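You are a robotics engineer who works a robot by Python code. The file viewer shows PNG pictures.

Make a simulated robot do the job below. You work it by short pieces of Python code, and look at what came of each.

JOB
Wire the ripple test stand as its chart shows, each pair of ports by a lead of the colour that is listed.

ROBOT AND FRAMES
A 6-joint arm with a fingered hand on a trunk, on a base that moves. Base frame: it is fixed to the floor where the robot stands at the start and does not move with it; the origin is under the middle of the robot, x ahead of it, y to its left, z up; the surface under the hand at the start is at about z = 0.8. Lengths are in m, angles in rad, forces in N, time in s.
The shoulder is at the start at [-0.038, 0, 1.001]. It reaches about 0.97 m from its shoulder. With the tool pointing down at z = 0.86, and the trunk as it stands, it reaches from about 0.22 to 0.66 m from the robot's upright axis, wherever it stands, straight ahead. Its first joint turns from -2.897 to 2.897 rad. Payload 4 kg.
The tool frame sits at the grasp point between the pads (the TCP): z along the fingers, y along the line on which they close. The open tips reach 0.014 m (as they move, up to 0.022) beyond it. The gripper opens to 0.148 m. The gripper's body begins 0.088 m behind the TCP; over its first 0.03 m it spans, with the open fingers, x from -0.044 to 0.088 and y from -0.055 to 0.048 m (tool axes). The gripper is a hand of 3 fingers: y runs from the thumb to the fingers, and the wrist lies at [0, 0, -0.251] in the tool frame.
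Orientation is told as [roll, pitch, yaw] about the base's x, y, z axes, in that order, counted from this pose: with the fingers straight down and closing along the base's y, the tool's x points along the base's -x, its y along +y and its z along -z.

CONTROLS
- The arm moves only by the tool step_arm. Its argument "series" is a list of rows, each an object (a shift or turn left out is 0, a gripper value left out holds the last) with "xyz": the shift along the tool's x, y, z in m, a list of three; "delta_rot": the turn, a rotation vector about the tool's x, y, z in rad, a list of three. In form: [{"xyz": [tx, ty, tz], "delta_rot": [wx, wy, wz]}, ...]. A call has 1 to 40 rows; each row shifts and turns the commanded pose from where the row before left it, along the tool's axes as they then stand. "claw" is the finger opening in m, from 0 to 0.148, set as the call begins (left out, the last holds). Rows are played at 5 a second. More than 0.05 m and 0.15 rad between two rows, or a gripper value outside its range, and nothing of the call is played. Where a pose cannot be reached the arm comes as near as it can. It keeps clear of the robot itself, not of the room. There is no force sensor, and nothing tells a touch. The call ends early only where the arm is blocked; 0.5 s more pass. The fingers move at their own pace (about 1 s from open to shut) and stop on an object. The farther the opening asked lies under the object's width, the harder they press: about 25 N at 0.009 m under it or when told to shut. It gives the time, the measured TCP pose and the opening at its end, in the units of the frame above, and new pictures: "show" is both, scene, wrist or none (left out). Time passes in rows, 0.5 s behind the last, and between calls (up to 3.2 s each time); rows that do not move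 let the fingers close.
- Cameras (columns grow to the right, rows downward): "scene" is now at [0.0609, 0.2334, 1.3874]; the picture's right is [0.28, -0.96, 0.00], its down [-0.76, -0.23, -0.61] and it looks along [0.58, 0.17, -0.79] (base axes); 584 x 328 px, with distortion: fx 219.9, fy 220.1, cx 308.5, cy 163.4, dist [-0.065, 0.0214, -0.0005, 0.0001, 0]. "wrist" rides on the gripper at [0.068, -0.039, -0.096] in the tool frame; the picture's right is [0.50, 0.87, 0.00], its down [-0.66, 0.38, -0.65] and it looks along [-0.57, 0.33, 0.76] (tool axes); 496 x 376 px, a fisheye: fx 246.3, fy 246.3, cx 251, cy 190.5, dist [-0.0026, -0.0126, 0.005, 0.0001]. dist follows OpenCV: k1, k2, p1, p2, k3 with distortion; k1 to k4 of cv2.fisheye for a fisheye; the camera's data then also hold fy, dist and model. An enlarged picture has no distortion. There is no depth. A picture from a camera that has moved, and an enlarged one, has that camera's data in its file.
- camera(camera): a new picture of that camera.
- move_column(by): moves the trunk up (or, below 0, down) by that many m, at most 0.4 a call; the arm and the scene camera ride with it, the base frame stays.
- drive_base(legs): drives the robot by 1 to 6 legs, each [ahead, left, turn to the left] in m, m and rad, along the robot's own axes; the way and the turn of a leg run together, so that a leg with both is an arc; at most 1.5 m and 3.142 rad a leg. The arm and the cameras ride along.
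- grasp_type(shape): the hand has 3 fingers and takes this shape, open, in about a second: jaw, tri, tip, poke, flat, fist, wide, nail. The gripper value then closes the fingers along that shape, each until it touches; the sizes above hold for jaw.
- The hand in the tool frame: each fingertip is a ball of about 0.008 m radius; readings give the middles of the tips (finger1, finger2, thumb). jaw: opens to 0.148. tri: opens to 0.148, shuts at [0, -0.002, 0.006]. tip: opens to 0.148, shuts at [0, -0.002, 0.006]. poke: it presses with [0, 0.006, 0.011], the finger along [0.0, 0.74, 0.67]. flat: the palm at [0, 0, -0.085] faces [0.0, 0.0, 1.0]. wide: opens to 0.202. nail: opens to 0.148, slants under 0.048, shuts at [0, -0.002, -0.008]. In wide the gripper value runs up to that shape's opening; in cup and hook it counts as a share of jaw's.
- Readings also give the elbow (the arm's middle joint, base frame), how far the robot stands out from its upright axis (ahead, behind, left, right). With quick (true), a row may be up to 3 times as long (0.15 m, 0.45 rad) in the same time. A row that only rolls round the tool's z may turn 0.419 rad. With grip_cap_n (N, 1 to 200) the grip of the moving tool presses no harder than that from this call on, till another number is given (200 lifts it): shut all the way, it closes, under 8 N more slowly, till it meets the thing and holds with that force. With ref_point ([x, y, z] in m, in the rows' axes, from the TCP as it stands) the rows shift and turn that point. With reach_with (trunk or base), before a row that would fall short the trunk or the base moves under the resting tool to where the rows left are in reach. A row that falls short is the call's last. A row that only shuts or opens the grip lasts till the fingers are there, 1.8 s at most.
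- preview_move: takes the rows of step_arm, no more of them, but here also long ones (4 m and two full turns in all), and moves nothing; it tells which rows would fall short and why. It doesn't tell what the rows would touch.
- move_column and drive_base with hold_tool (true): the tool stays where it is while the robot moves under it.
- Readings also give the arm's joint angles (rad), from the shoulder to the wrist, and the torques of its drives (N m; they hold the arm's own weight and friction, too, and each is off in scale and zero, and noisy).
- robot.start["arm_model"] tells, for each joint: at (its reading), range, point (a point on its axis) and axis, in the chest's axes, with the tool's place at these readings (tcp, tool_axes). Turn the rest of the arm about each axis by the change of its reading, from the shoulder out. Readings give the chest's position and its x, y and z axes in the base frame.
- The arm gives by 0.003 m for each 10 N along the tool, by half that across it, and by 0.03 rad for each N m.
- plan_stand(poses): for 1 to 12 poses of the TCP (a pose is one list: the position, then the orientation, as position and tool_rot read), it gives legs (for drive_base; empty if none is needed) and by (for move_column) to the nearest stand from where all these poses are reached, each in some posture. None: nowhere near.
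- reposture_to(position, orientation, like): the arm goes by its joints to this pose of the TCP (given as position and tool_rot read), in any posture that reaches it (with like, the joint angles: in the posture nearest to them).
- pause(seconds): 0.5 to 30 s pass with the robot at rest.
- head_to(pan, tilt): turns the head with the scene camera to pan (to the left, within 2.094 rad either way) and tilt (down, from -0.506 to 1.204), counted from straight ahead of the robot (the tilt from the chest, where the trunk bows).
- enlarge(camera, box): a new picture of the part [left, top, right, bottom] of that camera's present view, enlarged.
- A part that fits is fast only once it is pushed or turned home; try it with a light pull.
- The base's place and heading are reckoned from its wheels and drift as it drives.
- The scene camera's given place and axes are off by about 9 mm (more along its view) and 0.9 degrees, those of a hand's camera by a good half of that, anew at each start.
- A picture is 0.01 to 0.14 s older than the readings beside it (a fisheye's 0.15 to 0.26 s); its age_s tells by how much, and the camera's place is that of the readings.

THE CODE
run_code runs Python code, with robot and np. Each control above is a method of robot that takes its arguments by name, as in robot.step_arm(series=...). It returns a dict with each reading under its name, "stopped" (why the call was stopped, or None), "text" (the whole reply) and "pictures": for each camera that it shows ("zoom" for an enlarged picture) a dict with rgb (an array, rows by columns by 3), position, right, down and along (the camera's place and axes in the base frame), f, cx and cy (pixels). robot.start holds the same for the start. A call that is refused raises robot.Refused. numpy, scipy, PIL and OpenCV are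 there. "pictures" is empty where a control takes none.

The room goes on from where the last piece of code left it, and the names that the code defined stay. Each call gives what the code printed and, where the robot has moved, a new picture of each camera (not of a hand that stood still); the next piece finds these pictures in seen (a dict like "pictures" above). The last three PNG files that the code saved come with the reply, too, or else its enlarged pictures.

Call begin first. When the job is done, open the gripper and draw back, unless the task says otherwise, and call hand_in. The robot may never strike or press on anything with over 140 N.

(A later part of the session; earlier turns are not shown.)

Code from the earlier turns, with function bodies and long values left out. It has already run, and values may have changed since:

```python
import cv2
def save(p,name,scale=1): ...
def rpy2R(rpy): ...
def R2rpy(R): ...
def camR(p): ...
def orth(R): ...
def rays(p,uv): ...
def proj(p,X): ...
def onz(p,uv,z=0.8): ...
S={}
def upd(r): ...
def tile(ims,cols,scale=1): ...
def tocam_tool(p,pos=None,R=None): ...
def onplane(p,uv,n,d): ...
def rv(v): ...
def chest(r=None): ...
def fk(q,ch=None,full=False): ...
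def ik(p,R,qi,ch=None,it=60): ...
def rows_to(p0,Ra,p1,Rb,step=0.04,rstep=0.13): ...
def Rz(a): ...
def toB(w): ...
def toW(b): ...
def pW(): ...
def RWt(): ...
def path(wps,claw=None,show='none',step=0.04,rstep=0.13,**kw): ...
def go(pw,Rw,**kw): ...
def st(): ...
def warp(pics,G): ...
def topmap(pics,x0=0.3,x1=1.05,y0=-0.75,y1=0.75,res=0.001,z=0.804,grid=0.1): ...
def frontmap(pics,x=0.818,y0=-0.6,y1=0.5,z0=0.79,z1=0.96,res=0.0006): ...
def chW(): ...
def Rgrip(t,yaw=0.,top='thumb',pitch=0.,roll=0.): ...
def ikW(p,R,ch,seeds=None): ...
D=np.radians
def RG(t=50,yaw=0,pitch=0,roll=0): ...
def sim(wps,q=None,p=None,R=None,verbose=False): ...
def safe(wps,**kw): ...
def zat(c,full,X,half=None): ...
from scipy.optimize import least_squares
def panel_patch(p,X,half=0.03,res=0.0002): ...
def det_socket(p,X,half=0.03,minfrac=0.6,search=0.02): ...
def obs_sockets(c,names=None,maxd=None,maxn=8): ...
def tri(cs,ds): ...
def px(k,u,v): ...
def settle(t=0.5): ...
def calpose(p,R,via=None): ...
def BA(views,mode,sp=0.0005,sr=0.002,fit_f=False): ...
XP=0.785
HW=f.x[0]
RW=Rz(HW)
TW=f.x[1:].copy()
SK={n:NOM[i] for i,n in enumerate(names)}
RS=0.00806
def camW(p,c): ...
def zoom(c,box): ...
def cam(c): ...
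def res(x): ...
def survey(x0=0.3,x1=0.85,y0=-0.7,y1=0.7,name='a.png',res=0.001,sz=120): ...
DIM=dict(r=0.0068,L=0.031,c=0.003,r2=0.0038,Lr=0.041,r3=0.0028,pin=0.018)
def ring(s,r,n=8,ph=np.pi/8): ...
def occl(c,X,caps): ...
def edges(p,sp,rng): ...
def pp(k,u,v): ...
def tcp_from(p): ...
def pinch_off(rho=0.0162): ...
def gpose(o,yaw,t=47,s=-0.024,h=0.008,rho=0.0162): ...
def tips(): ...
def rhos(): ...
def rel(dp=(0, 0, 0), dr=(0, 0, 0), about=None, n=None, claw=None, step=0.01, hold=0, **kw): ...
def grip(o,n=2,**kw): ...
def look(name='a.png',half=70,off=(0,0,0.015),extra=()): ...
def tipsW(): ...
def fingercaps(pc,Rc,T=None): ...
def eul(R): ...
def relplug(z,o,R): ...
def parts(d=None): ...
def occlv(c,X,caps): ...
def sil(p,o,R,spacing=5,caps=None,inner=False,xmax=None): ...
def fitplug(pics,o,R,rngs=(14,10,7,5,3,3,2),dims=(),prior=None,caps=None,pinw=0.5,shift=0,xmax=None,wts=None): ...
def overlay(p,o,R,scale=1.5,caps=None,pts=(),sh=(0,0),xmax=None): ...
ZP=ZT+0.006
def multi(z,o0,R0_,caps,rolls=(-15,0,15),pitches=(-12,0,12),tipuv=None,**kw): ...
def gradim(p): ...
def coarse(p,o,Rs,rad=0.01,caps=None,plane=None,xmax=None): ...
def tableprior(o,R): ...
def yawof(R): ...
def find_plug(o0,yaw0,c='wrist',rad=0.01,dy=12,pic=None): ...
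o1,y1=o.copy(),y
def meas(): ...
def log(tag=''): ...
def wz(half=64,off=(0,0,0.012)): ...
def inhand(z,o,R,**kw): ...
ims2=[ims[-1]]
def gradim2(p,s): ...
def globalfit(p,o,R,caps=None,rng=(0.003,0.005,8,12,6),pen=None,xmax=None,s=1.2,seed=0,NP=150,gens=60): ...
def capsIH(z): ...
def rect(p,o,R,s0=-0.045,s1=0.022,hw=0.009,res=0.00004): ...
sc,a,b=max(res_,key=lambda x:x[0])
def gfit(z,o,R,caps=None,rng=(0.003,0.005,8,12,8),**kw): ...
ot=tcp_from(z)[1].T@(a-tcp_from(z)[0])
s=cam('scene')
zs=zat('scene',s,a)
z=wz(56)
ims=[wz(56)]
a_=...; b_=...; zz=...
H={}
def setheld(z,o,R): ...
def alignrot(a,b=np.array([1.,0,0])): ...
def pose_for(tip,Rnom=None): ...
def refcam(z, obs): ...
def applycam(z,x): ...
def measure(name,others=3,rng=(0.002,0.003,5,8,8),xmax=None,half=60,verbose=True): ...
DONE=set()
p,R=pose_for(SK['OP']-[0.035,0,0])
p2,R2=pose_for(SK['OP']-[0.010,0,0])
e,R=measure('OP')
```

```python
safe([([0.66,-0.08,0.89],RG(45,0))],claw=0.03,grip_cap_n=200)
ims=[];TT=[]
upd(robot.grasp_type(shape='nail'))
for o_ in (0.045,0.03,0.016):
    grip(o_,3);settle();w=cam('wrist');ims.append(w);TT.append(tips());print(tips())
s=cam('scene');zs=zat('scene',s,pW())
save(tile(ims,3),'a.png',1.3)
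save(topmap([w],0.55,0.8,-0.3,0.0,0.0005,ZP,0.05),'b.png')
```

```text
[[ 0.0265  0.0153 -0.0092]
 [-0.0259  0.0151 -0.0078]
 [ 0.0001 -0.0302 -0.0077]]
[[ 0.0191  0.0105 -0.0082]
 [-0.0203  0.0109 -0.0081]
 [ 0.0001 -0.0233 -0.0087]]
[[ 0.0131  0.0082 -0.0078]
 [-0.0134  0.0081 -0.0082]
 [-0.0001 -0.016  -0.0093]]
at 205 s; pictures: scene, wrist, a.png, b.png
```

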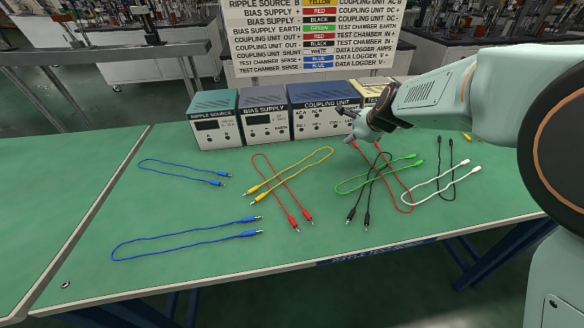

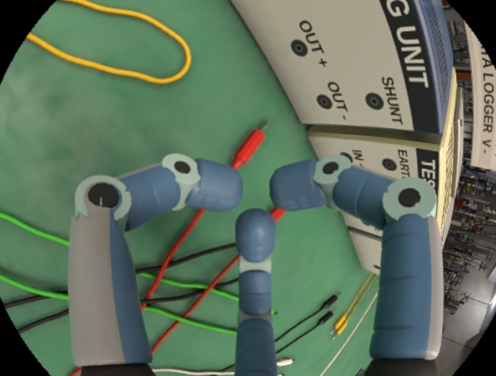

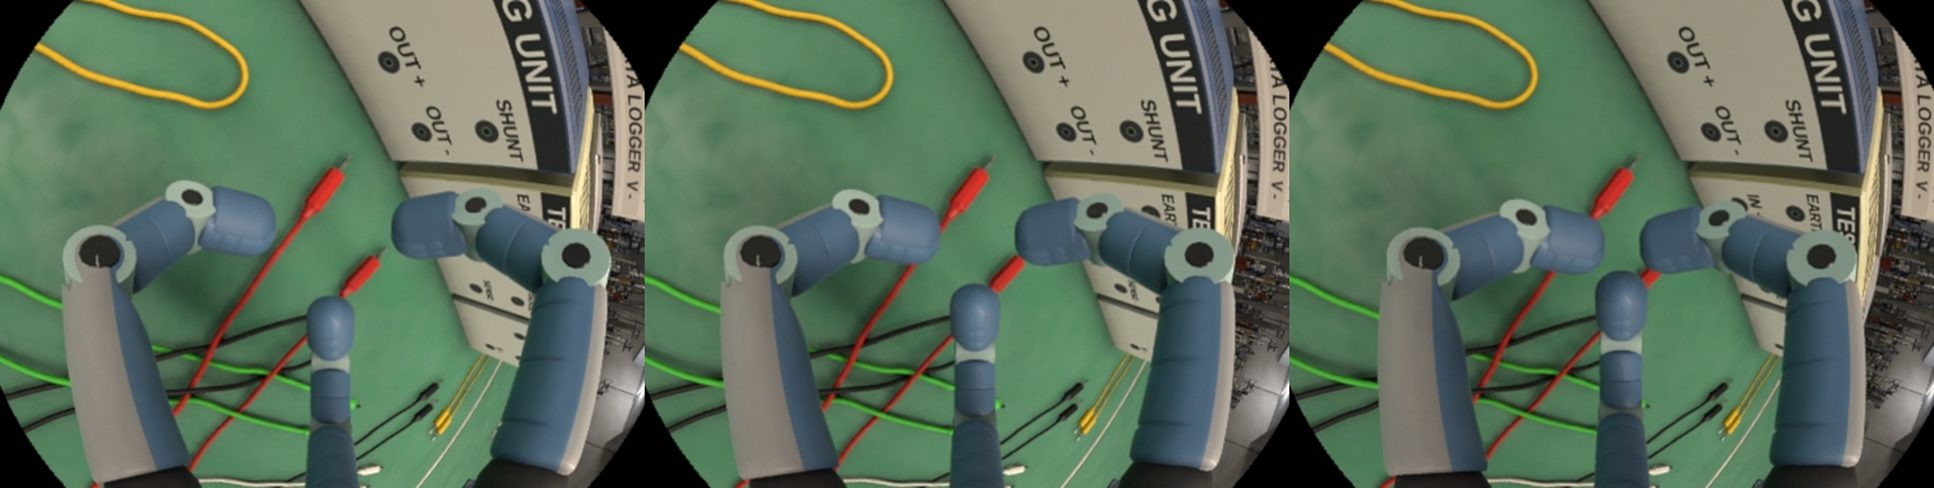

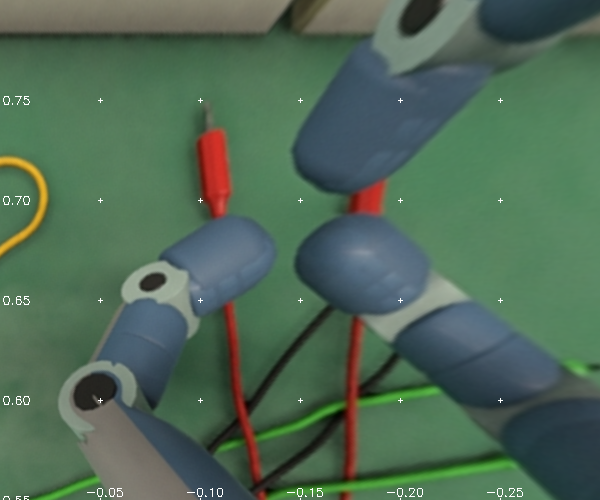

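```python
safe([([0.6,-0.08,0.95],RG(40,0))])
ims=[]
for sh in ['flat','poke','fist','wide','tri']:
    r=upd(robot.grasp_type(shape=sh));print(sh,r['opening'],r['fingertips']);ims.append(cam('wrist'))
    for o_ in (0.05,0.015):
        try: grip(o_,3);settle();print('  ',o_,S['o'],S['r']['fingertips'])
        except robot.Refused as e: print(e)
    ims.append(cam('wrist'))
save(tile(ims[0::2]+ims[1::2],5),'a.png',0.75)
```

```text
flat 0.142 [[0.0124, 0.0117, 0.0143], [-0.0146, 0.009, 0.0144], [-0.0004, 0.032, -0.0104]]
   0.05 0.142 [[0.0129, 0.0113, 0.0143], [-0.0146, 0.009, 0.0144], [0.0001, 0.0342, -0.0108]]
   0.015 0.142 [[0.0129, 0.0113, 0.0143], [-0.0146, 0.009, 0.0144], [0.0001, 0.0342, -0.0108]]
poke 0.0 [[0.0151, 0.0077, -0.031], [-0.0161, 0.009, -0.0309], [0.0002, 0.0023, 0.005]]
   0.05 0.0 [[0.0159, 0.0093, -0.0315], [-0.0162, 0.0103, -0.0314], [0.0003, 0.0001, 0.0061]]
   0.015 0.0 [[0.0159, 0.0093, -0.0315], [-0.0162, 0.0103, -0.0314], [0.0003, 0.0001, 0.0061]]
fist 0.0 [[-0.0141, -0.01, -0.0168], [0.0138, -0.0223, -0.0365], [0.0001, 0.0335, -0.0365]]
   0.05 0.0 [[-0.0143, -0.0095, -0.0177], [0.0147, -0.0218, -0.0373], [-0.0006, 0.0338, -0.038]]
   0.015 0.0 [[-0.0143, -0.0095, -0.0177], [0.0147, -0.0218, -0.0373], [0.0003, 0.0334, -0.0368]]
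wide 0.1664 [[0.0768, 0.0446, 0.0019], [-0.0765, 0.0405, 0.0026], [0.0003, -0.0957, -0.0032]]
   0.05 0.05 [[0.0288, 0.0163, 0.0055], [-0.0284, 0.0176, 0.0054], [-0.0003, -0.0327, 0.006]]
   0.015 0.0159 [[0.0129, 0.008, 0.0058], [-0.014, 0.0082, 0.0059], [-0.0001, -0.015, 0.0062]]
tri 0.1399 [[0.0702, 0.0396, 0.0058], [-0.0693, 0.0395, 0.0057], [-0.0002, -0.0808, 0.0062]]
   0.05 0.0501 [[0.0277, 0.0166, 0.0066], [-0.0281, 0.0163, 0.0057], [0.0, -0.0328, 0.0053]]
   0.015 0.014 [[0.0122, 0.0069, 0.0061], [-0.0134, 0.0079, 0.0059], [0.0001, -0.0149, 0.0059]]
at 259 s; pictures: scene, wrist, a.png
```

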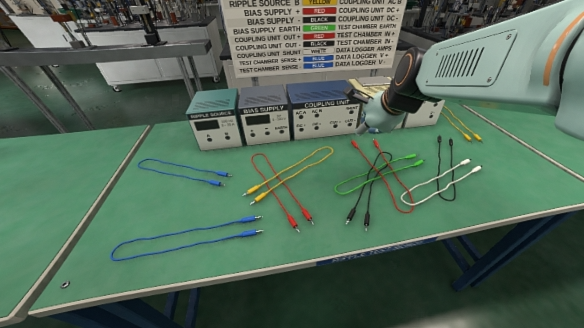

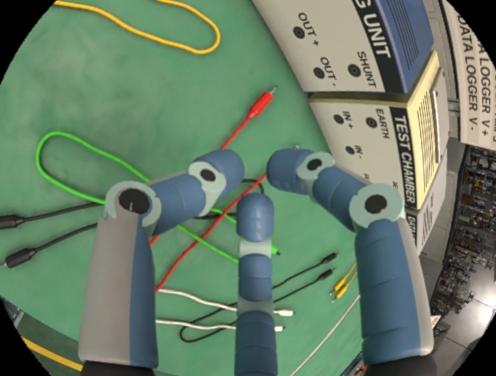

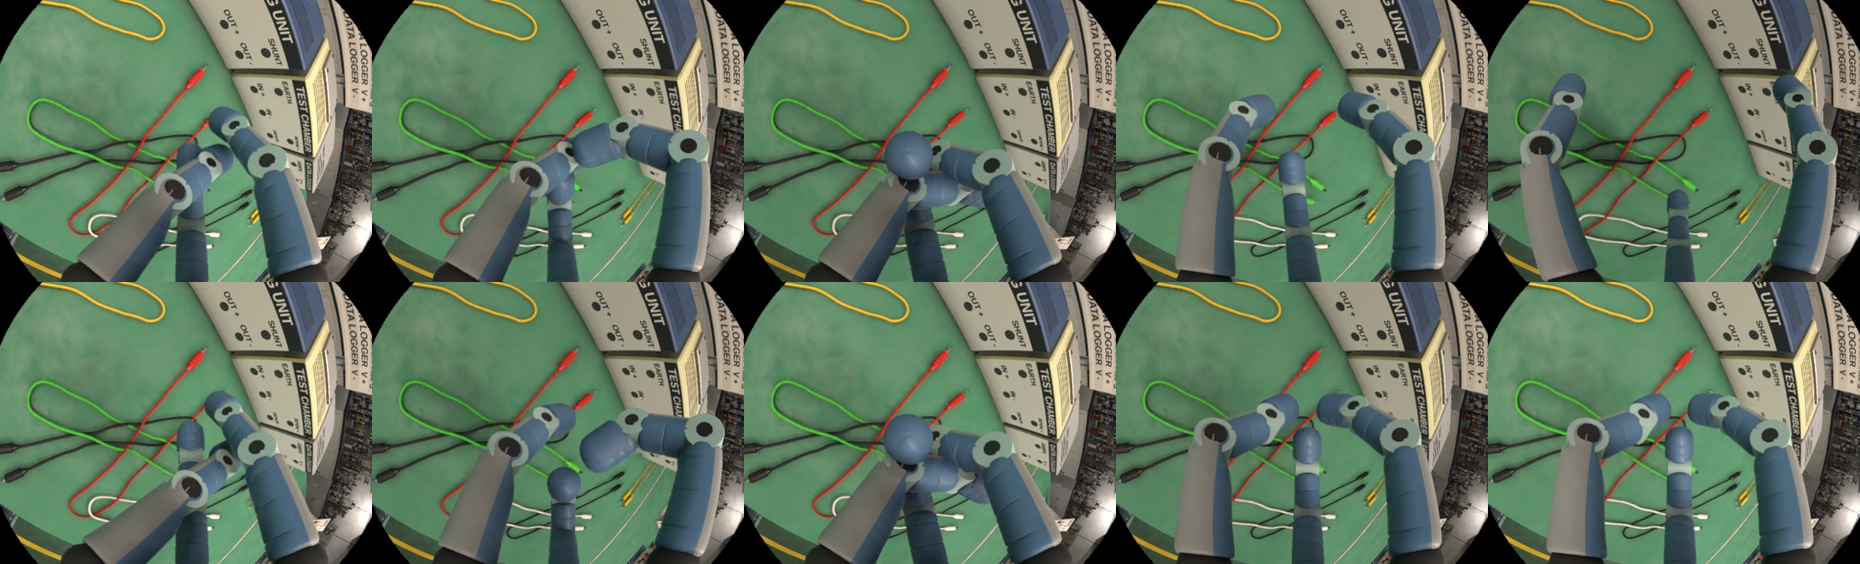

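```python
upd(robot.grasp_type(shape='jaw'))
def tq(n=3):
    return np.mean([robot.camera(camera='wrist')['joint torques'] for i in range(n)],0)
def hover(o0,y0,t=45,claw=0.06,h=0.05,back=0.015):
    p,R=gpose(o0,y0,t=t,h=h);p=p-back*Rz(D(y0))[:,0]
    safe([(p,R)],claw=claw,grip_cap_n=200);settle()
def touch(lim=2.0,maxn=8,verbose=False):
    t0=np.mean([S['r']['joint torques'][1],settle()['joint torques'][1]])
    for i in range(maxn):
        rel([0,0,-0.001]);d=S['r']['joint torques'][1]-t0
        if verbose: print('  dt',round(d,2))
        if d>lim: return d
    return None
def straddle(o,y,t=45,s=-0.024,claw=0.024):
    p,R=gpose(o,y,t=t,s=s,h=0.03);go(p,R,claw=claw,step=0.015)
    p,R=gpose(o,y,t=t,s=s,h=0.014);go(p,R,step=0.006);settle()
    pc,Rc=meas();d=p-pc;d[2]=0
    rel(d+[0,0,-0.002],claw=0.02)
hover([0.735,-0.105,ZP],2,50)
o1,y1,inf=find_plug([0.735,-0.105],2);print(o1,y1,inf);save(S['ov'],'b.png')
straddle(o1,y1,50,-0.023);print(touch(3.5,verbose=True));log('touch')
ims=[wz(56)]
for cap in (3,6,9):
    grip(0.0,5,grip_cap_n=cap);log('cap %s'%cap);settle(4);log('   wait');ims.append(wz(56))
save(tile(ims,4),'a.png')
```

```text
[ 0.7308 -0.1067  0.8064] 5.466973290760547 {'body': (73, 0.96), 'tip': (16, 0.56), 'rel': (24, 0.75), 'in': (69, 0.52), 'pin': (30, 0.3), 'score': 0.67, 'c': np.float64(3.24)}
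  dt 0.45
  dt 0.39
  dt 2.17
  dt 2.43
  dt 3.2
  dt 4.67
4.67
touch z 0.8202 tiph [0.0292 0.0101 0.0097] rho [0.0175 0.0174 0.0173] tz [0.006  0.0059 0.0055] o 0.0198 tq [-13.85, -3.36] -0.22 tilt 50.0
cap 3 z 0.8172 tiph [0.0179 0.0078 0.0083] rho [0.0057 0.014  0.0134] tz [0.0051 0.0065 0.005 ] o 0.0109 tq [-15.84, -5.0] -0.31 tilt 50.1
   wait z 0.8172 tiph [0.0178 0.0077 0.0083] rho [0.0057 0.014  0.0134] tz [0.0051 0.0065 0.005 ] o 0.0097 tq [-15.93, -5.2] -0.22 tilt 50.1
cap 6 z 0.8173 tiph [0.018  0.0092 0.0084] rho [0.0057 0.0133 0.0134] tz [0.0051 0.0051 0.005 ] o 0.0097 tq [-15.96, -5.01] -0.07 tilt 50.1
   wait z 0.8173 tiph [0.018  0.0092 0.0084] rho [0.0057 0.0133 0.0134] tz [0.0051 0.0051 0.005 ] o 0.0097 tq [-16.0, -5.39] -0.09 tilt 50.1
cap 9 z 0.8173 tiph [0.018  0.0091 0.0093] rho [0.0057 0.0127 0.012 ] tz [0.0051 0.0054 0.0044] o 0.0103 tq [-15.48, -4.6] -0.14 tilt 50.2
   wait z 0.8173 tiph [0.0179 0.009  0.0089] rho [0.0057 0.0127 0.0117] tz [0.0051 0.0054 0.0045] o 0.0108 tq [-15.56, -4.67] -0.17 tilt 50.2
at 284 s; pictures: scene, wrist, b.png, a.png
```

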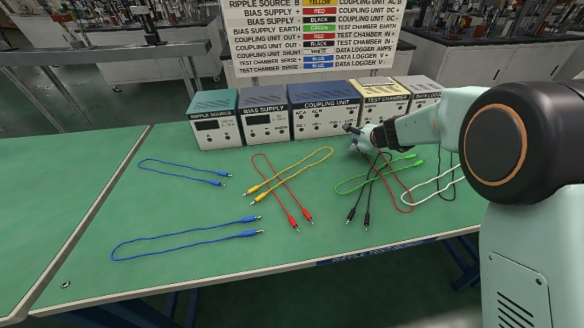

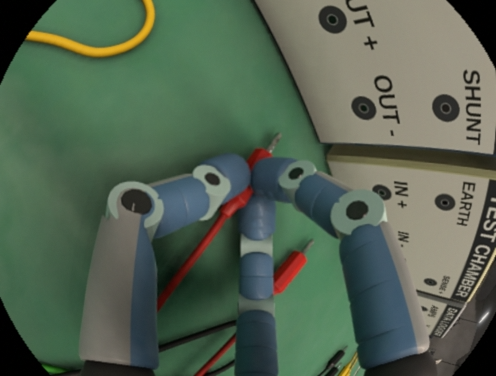

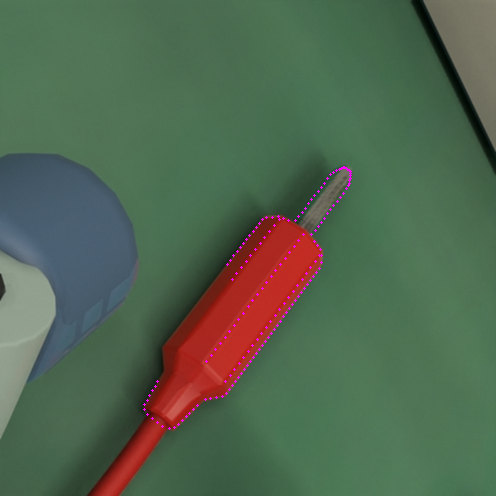

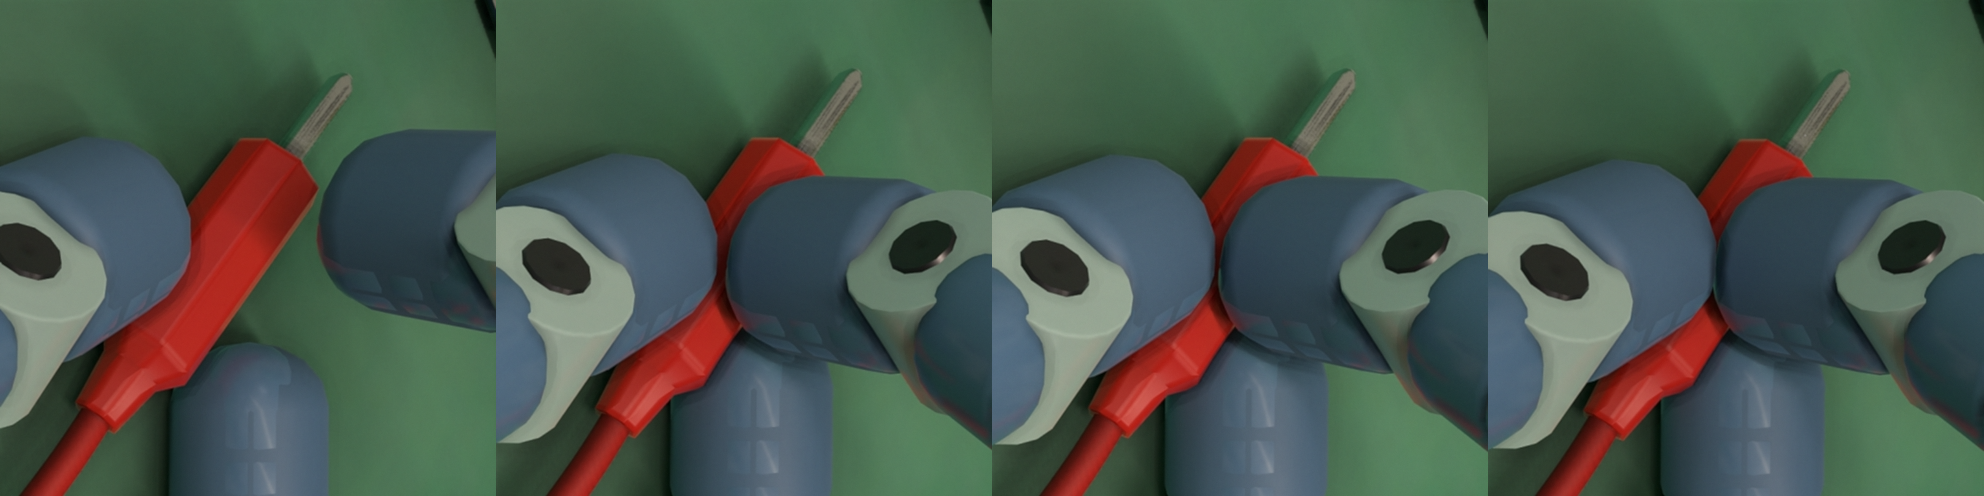

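```python
ims=[ims[-1]]
rel([0,0,0.006],step=0.003);log('lift');ims.append(wz(56))
rel([0,0,0.004],step=0.003);log('lift');ims.append(wz(56))
settle(5);log('wait');ims.append(wz(56))
save(tile(ims,4),'a.png')
```

```text
lift z 0.8221 tiph [0.0228 0.0133 0.0137] rho [0.0051 0.0133 0.0129] tz [0.0041 0.0059 0.0044] o 0.0097 tq [-18.48, -7.1] -0.09 tilt 49.9
lift z 0.8268 tiph [0.0275 0.018  0.0184] rho [0.0051 0.0133 0.0129] tz [0.0041 0.0059 0.0044] o 0.0097 tq [-18.25, -6.84] -0.19 tilt 49.9
wait z 0.8265 tiph [0.0273 0.0177 0.0181] rho [0.0051 0.0133 0.0129] tz [0.0041 0.0059 0.0044] o 0.0097 tq [-18.2, -6.94] -0.24 tilt 49.9
at 291 s; pictures: scene, wrist, a.png
```

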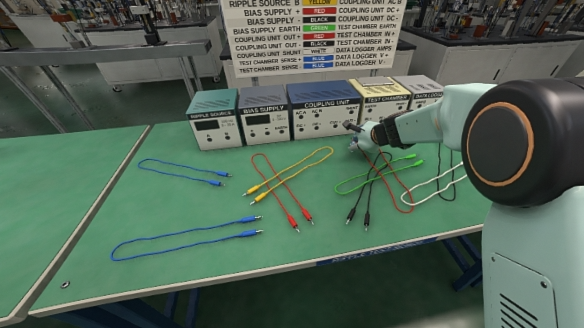

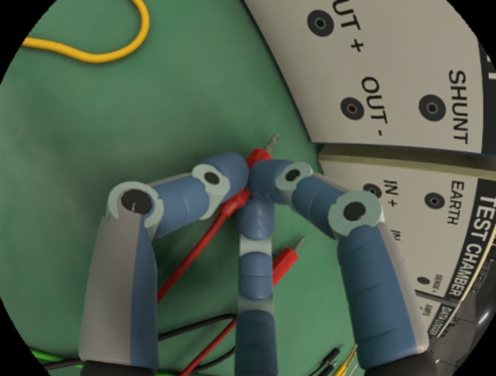

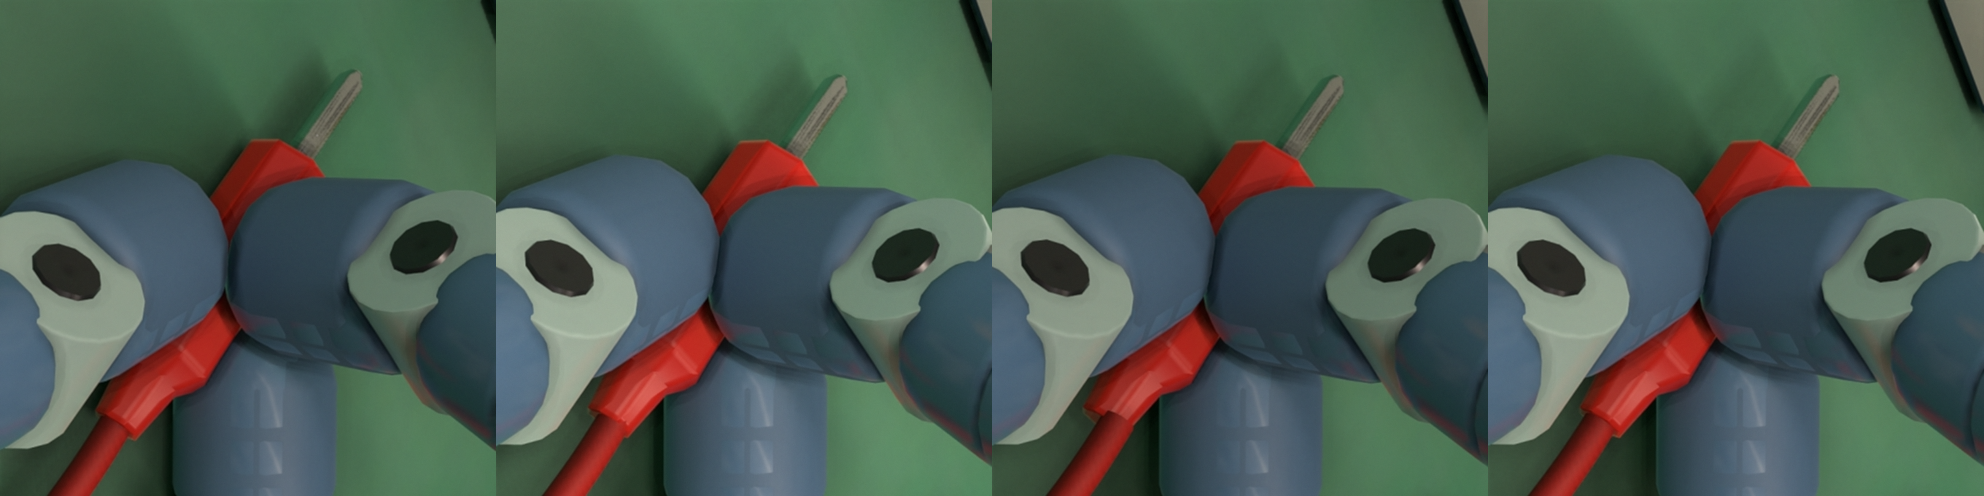

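```python
def shiftof(a,b,box=(230,60,400,190)):
    # how far the plug's nose moved in the picture (px)
    A=a['rgb'][box[1]:box[3],box[0]:box[2]].astype(np.float32);r=cv2.matchTemplate(b['rgb'].astype(np.float32),A,cv2.TM_CCOEFF_NORMED)
    i,j=np.unravel_index(r.argmax(),r.shape);return (j-box[0],i-box[1],round(float(r.max()),2))
ref=ims[-1];ims=[]
for i in range(4):
    rel([0.002,0.0125,0],step=0.004);z=wz(56);ims.append(z);print(shiftof(ref,z),S['o'],rhos())
save(tile(ims,4),'a.png')
```

```text
(np.int64(0), np.int64(0), 0.99) 0.0097 [0.0051 0.0133 0.0129]
(np.int64(0), np.int64(0), 0.98) 0.0097 [0.0051 0.0133 0.0129]
(np.int64(-1), np.int64(0), 0.97) 0.0097 [0.0051 0.0133 0.0129]
(np.int64(-1), np.int64(-1), 0.97) 0.0097 [0.0051 0.0133 0.0129]
at 295 s; pictures: scene, wrist, a.png
```

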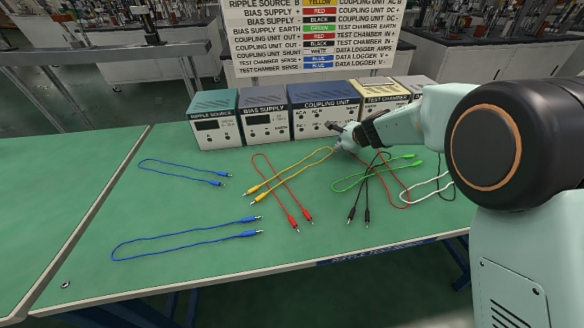

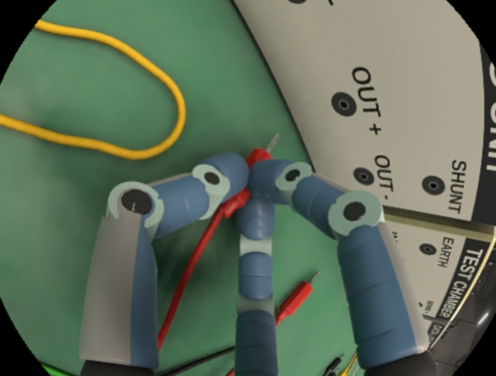

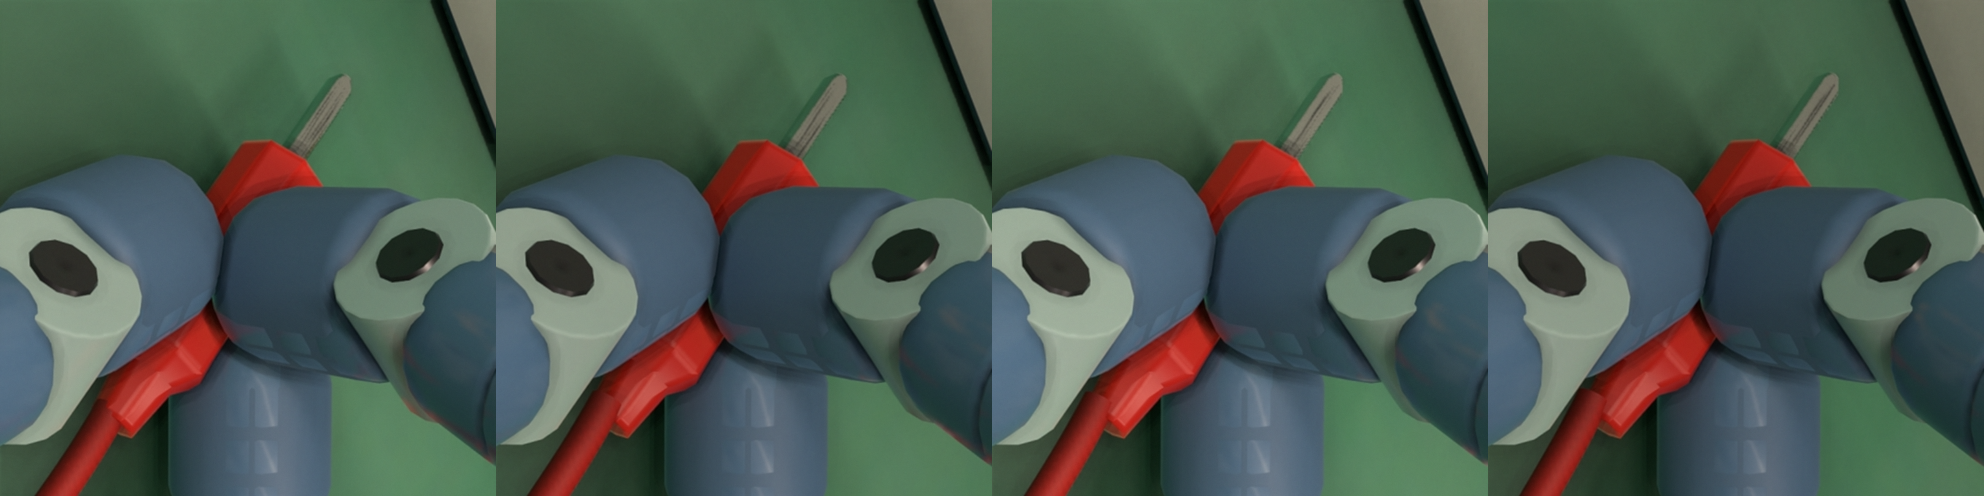

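```python
settle();z=wz(56);pc,Rc=tcp_from(z);caps=capsIH(z)
Rg=RG(50,y1);o0=pc+Rc@(Rg.T@(o1-gpose(o1,y1,50,s=-0.023,h=0.0095,rho=0.013)[0]));R0_=Rc@Rg.T@Rz(D(y1))
o,R,sc=gfit(z,o0,R0_,caps);print(o,o0,eul(R),sc,relplug(z,o,R));setheld(z,o,R);ov=overlay(z,o,R,1.6,caps)
p,R=pose_for(SK['OP']-[0.025,0,0]);p2,R2=pose_for(SK['OP']-[0.010,0,0])
safe([(p,R)],step=0.004,rstep=0.03);settle();print(shiftof(ref,wz(56)),S['o'])
go(p2,R2,step=0.004);settle(1);st()
e,R=measure('OP');save(np.concatenate([ov,S['ov']],1),'a.png')
```

```text
[ 0.7408 -0.0574  0.8139] [ 0.7407 -0.0571  0.8147] [4.9891 1.9245 8.6077] 1.4169710001717246 [[-0.0175  0.0022  0.0138]
 [-0.0235 -0.0099  0.005 ]
 [-0.0239  0.013   0.0035]]
sim ok False res 0.0 margins [2.7173 1.6945 0.9613 1.6753 1.8031 2.0844] jump 0.66 qend [0.0761 0.3115 0.     1.602  0.1519 0.0808 0.9176]
Traceback (most recent call last):
  File "code52", line 6, in <module>
    safe([(p,R)],step=0.004,rstep=0.03);settle();print(shiftof(ref,wz(56)),S['o'])
    ~~~~^^^^^^^^^^^^^^^^^^^^^^^^^^^^^^^
  File "code13", line 20, in safe
    if not ok: raise RuntimeError('path not ok')
               ^^^^^^^^^^^^^^^^^^^^^^^^^^^^^^^^^
RuntimeError: path not ok
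at 296 s; pictures: scene, wrist, 627_zoom.png
```

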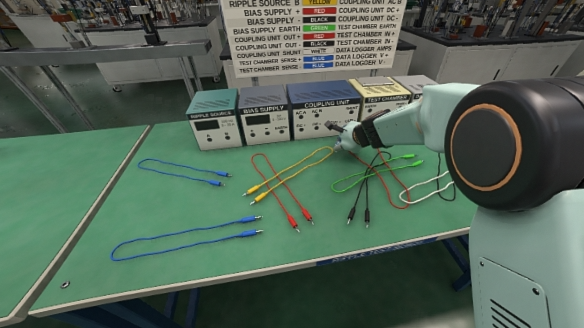

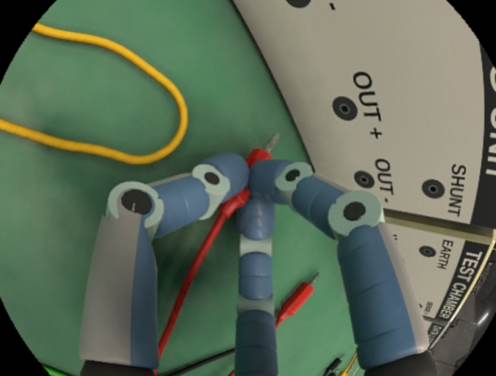

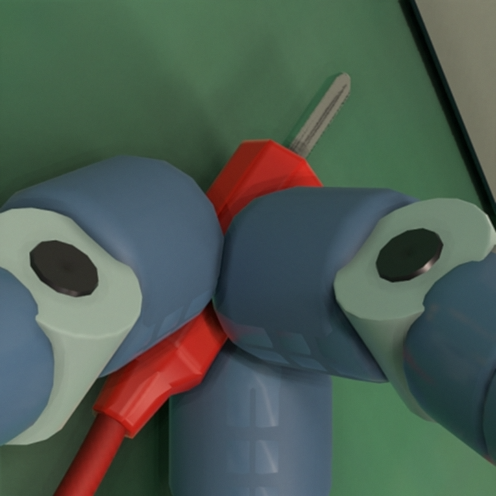

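```python
def robotW():
    x,y,h=S['r']['robot x, y, heading'];return np.r_[toW([x,y,0])[:2],h-HW]
def reloc(c='scene',names=None,maxn=8):
    global HW,RW,TW
    names=[n for n in (names or SK) if n not in DONE]
    if c=='scene':
        names=[n for n in names];idx_=np.unique(np.linspace(0,len(names)-1,min(maxn,len(names))).round().astype(int));names=[names[i] for i in idx_]
    o=obs_sockets(c,names=names,maxn=maxn)
    if len(o['obs'])<2: print('reloc failed',list(o['obs']));return None
    cen=np.mean([SK[n] for n in o['obs']],0)
    def res(x):
        out=[x[2]/0.0005,x[0]/0.02,x[1]/0.02,x[3]/0.02,x[4]/0.001,x[5]/0.001]
        for n,v in o['obs'].items():
            X=Rz(x[3])@(SK[n]-cen)+cen+x[:3];y=(rv([x[4],x[5],0])@o['R']).T@(X-o['pos']);d=np.linalg.norm(y)
            out+=list((y/d-v['d'])/0.0004)
            if c=='wrist': out.append((v['rad']/v['dist']*d-RS)/0.00008)
        return np.array(out)
    f=least_squares(res,np.zeros(6),x_scale=0.001,loss='soft_l1');x=f.x
    TW=TW+RW@(cen+[x[0],x[1],0]-Rz(x[3])@cen);HW+=x[3];RW=Rz(HW)
    print('reloc',list(o['obs']),'d mm',np.round(x[:3]*1000,1),'yaw',round(x[3],4),'rms %.2f'%np.sqrt((f.fun**2).mean()),'robot',robotW())
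    return x
def drive_to(x,y,hold=False):
    rx,ry,h=robotW();d=Rz(-h)@np.array([x-rx,y-ry,0])
    kw=dict(hold_tool=True) if hold else {}
    r=upd(robot.drive_base(legs=[[float(d[0]),float(d[1]),float(-h)]],**kw));settle();print('robot',robotW(),r['stands out']);return r
print(robotW())
rel([-0.008,0,0.02],step=0.004);settle();print(shiftof(ref,wz(56)),S['o'])
drive_to(0.01,0.12,hold=True);st();print(shiftof(ref,wz(56)),S['o'])
reloc('wrist',['DCM','OP','OM','SH','ACB','DCP','IP'],6)
```

```text
[-0.0005 -0.0208  0.0206]
(np.int64(-2), np.int64(0), 0.76) 0.0097
robot [ 0.0136  0.1295 -0.0034] [0.715, 0.311, 0.35, 0.26]
W [ 0.7066 -0.0587  0.8457] q [ 0.403  0.387  0.     1.517  1.21   0.463 -0.37 ] o 0.0099 err [0.002  0.0068]
(np.int64(-2), np.int64(0), 0.77) 0.0099
reloc ['OP', 'SH', 'OM'] d mm [-0.5  0.8 -0.3] yaw -0.0022 rms 0.24 robot [ 0.0135  0.127  -0.0012]
at 302 s; pictures: scene, wrist, 639_zoom.png, 640_zoom.png, 641_zoom.png
```

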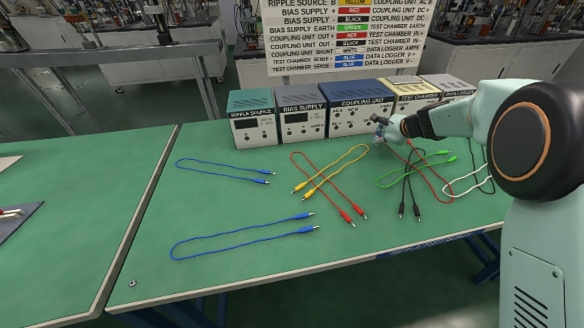

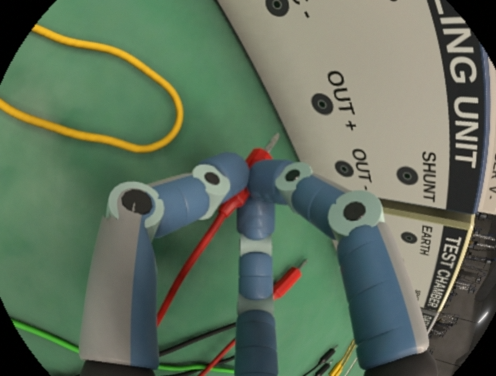

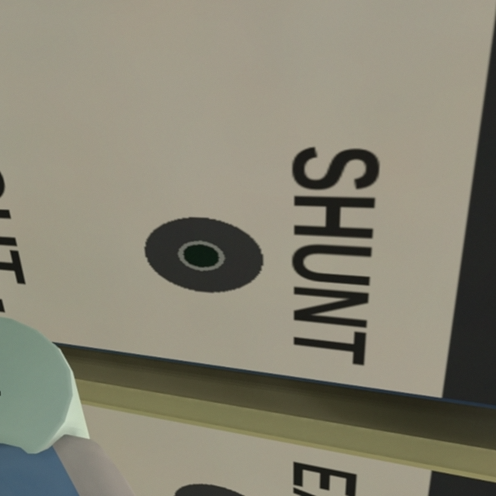

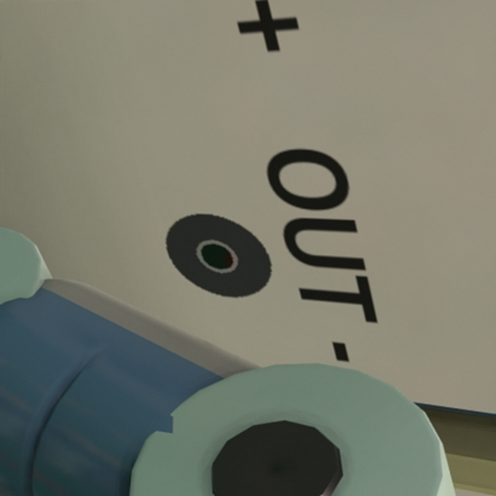

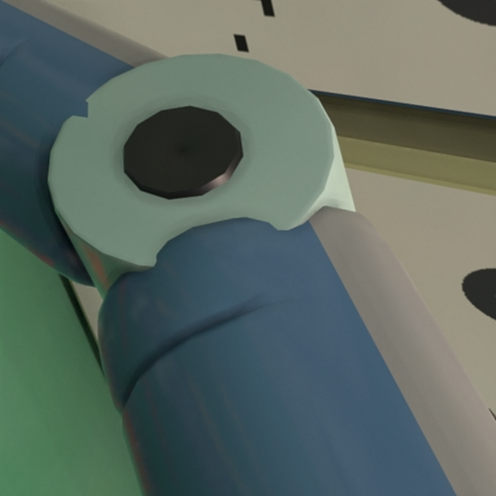

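```python
p,R=pose_for(SK['OP']-[0.02,0,0]);p2,R2=pose_for(SK['OP']-[0.008,0,0])
safe([(p,R),(p2,R2)],step=0.004,rstep=0.03);settle(1);st()
e,R=measure('OP');save(np.concatenate([ov,S['ov']],1),'a.png')
```

```text
W [ 0.7349 -0.0539  0.8577] q [ 0.33   0.398  0.     1.464  1.075  0.3   -0.105] o 0.0 err [0.0011 0.0052]
tip-sock mm [-4.   -2.82 -1.81] pitch,yaw [ 1.3 -3.1] sc 0.36 obs ['OP', 'DCM'] dc [-0.5 -0.5  0.4] o 0.0 H [ 3.3  4.  30.6]
at 305 s; pictures: scene, wrist, a.png
```

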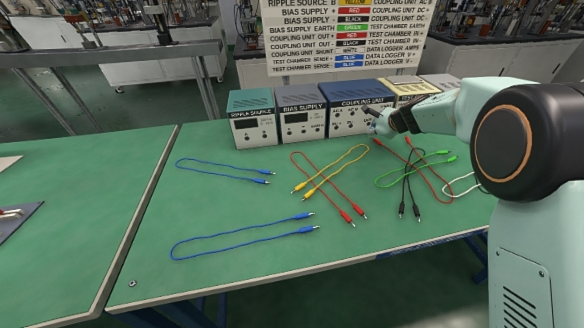

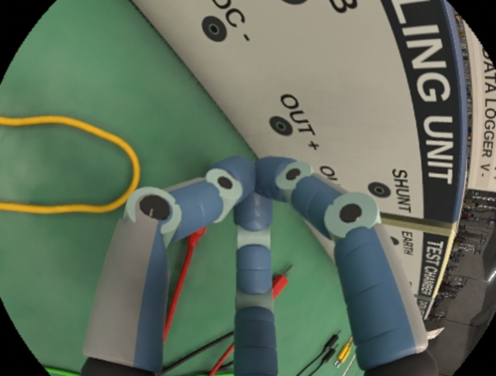

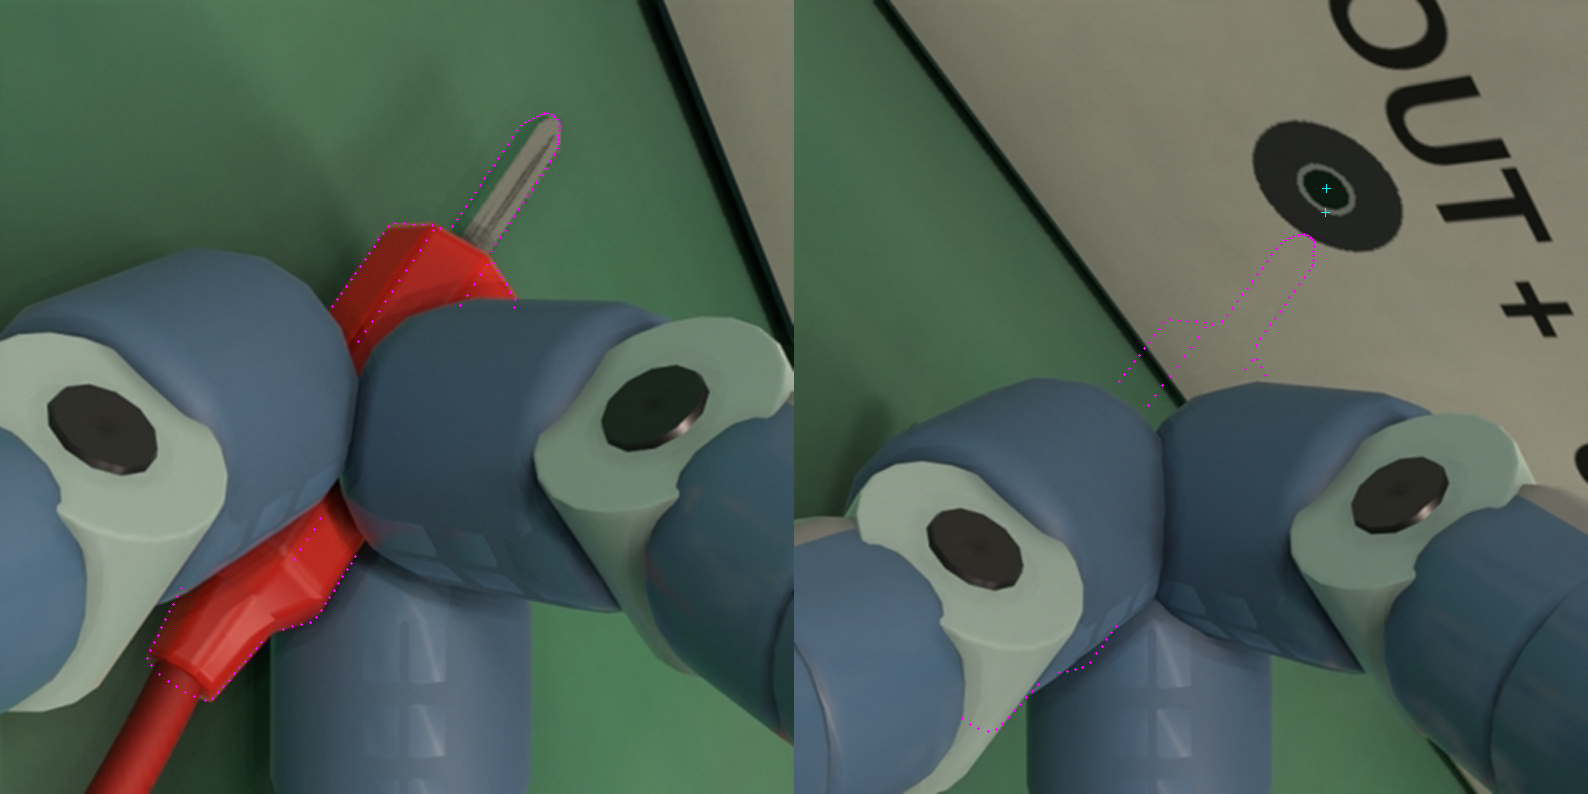

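```python
safe([([0.66,-0.06,0.9],RG(45,0)),([0.6,-0.25,1.05],RG(30,-20))],claw=0.06,grip_cap_n=200);settle()
upd(robot.head_to(pan=-0.45,tilt=0.7));settle()
im=survey(0.33,0.85,-0.55,0.35,res=0.0006)
```

```text
at 310 s; pictures: scene, wrist, a.png
```

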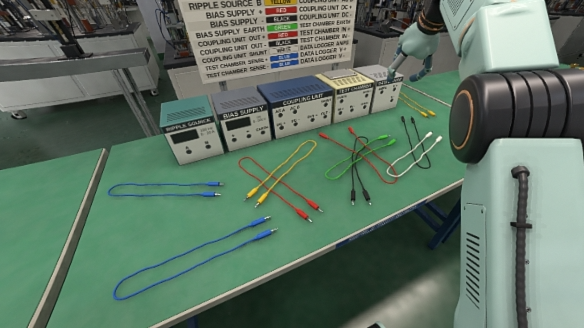

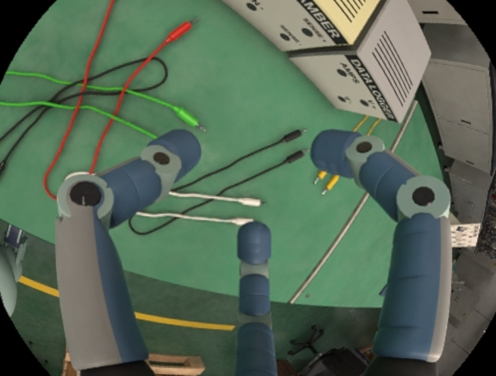

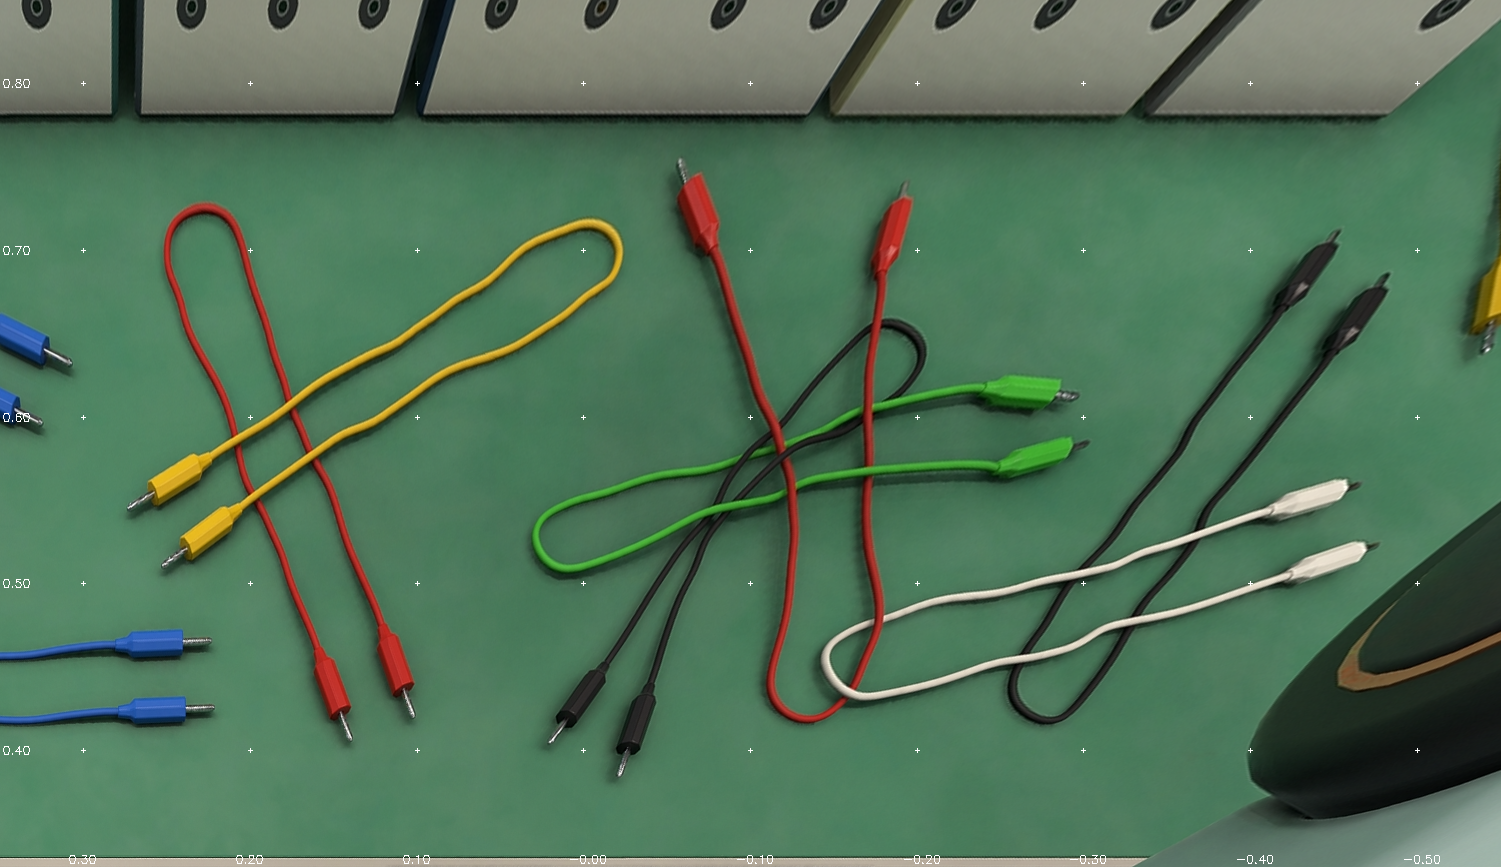

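```python
def pick(o0,y0,t=50,s=-0.023,caps_=(3,6,9),press=3.5,lift=0.009,rad=0.01):
    hover(o0,y0,t)
    o,y,inf=find_plug(o0,y0,rad=rad);print('plug',o,round(y,1),inf['body'],inf['c']);S['ovp']=S['ov']
    if inf['body'][1]<0.7: raise RuntimeError('plug not found')
    straddle(o,y,t,s);d=touch(press)
    for cap in caps_: grip(0.0,5,grip_cap_n=cap);settle(1.5)
    log('closed')
    w=cam('wrist');setheld(w,o,Rz(D(y)))
    rel([0,0,lift],step=0.003);settle();log('lifted')
    return o,y
safe([([0.6,-0.1,0.95],RG(40,5))])
o1,y1=pick([0.738,-0.065,ZP],17)
ref=wz(56);ims=[ref]
def chk(tag=''):
    settle();z=wz(56);ims.append(z);print(tag,[int(v) for v in shiftof(ref,z)[:2]],S['o'],rhos(),'z %.4f'%pW()[2],S['r']['joint torques'][1]);return S['o']>0.006
for i in range(3):
    rel([0,0,0],[0,0,D(-6)]);
    if not chk('rot'): break
save(tile(ims,4),'a.png')
```

```text
plug [ 0.7378 -0.0638  0.8062] 19.8 (103, 1.0) 3.65
closed z 0.8177 tiph [0.0167 0.0093 0.0093] rho [0.0027 0.0131 0.0124] tz [0.0039 0.0053 0.0046] o 0.0095 tq [-16.68, -4.53] -0.17 tilt 50.4
lifted z 0.8260 tiph [0.0253 0.0177 0.019 ] rho [0.0045 0.0102 0.0074] tz [0.0056 0.0053 0.0064] o 0.0004 tq [-19.48, -6.67] 0.06 tilt 50.2
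rot [-12, -13] 0.0002 [0.0045 0.0102 0.0095] z 0.8246 -19.41
at 331 s; pictures: scene, wrist, a.png
```

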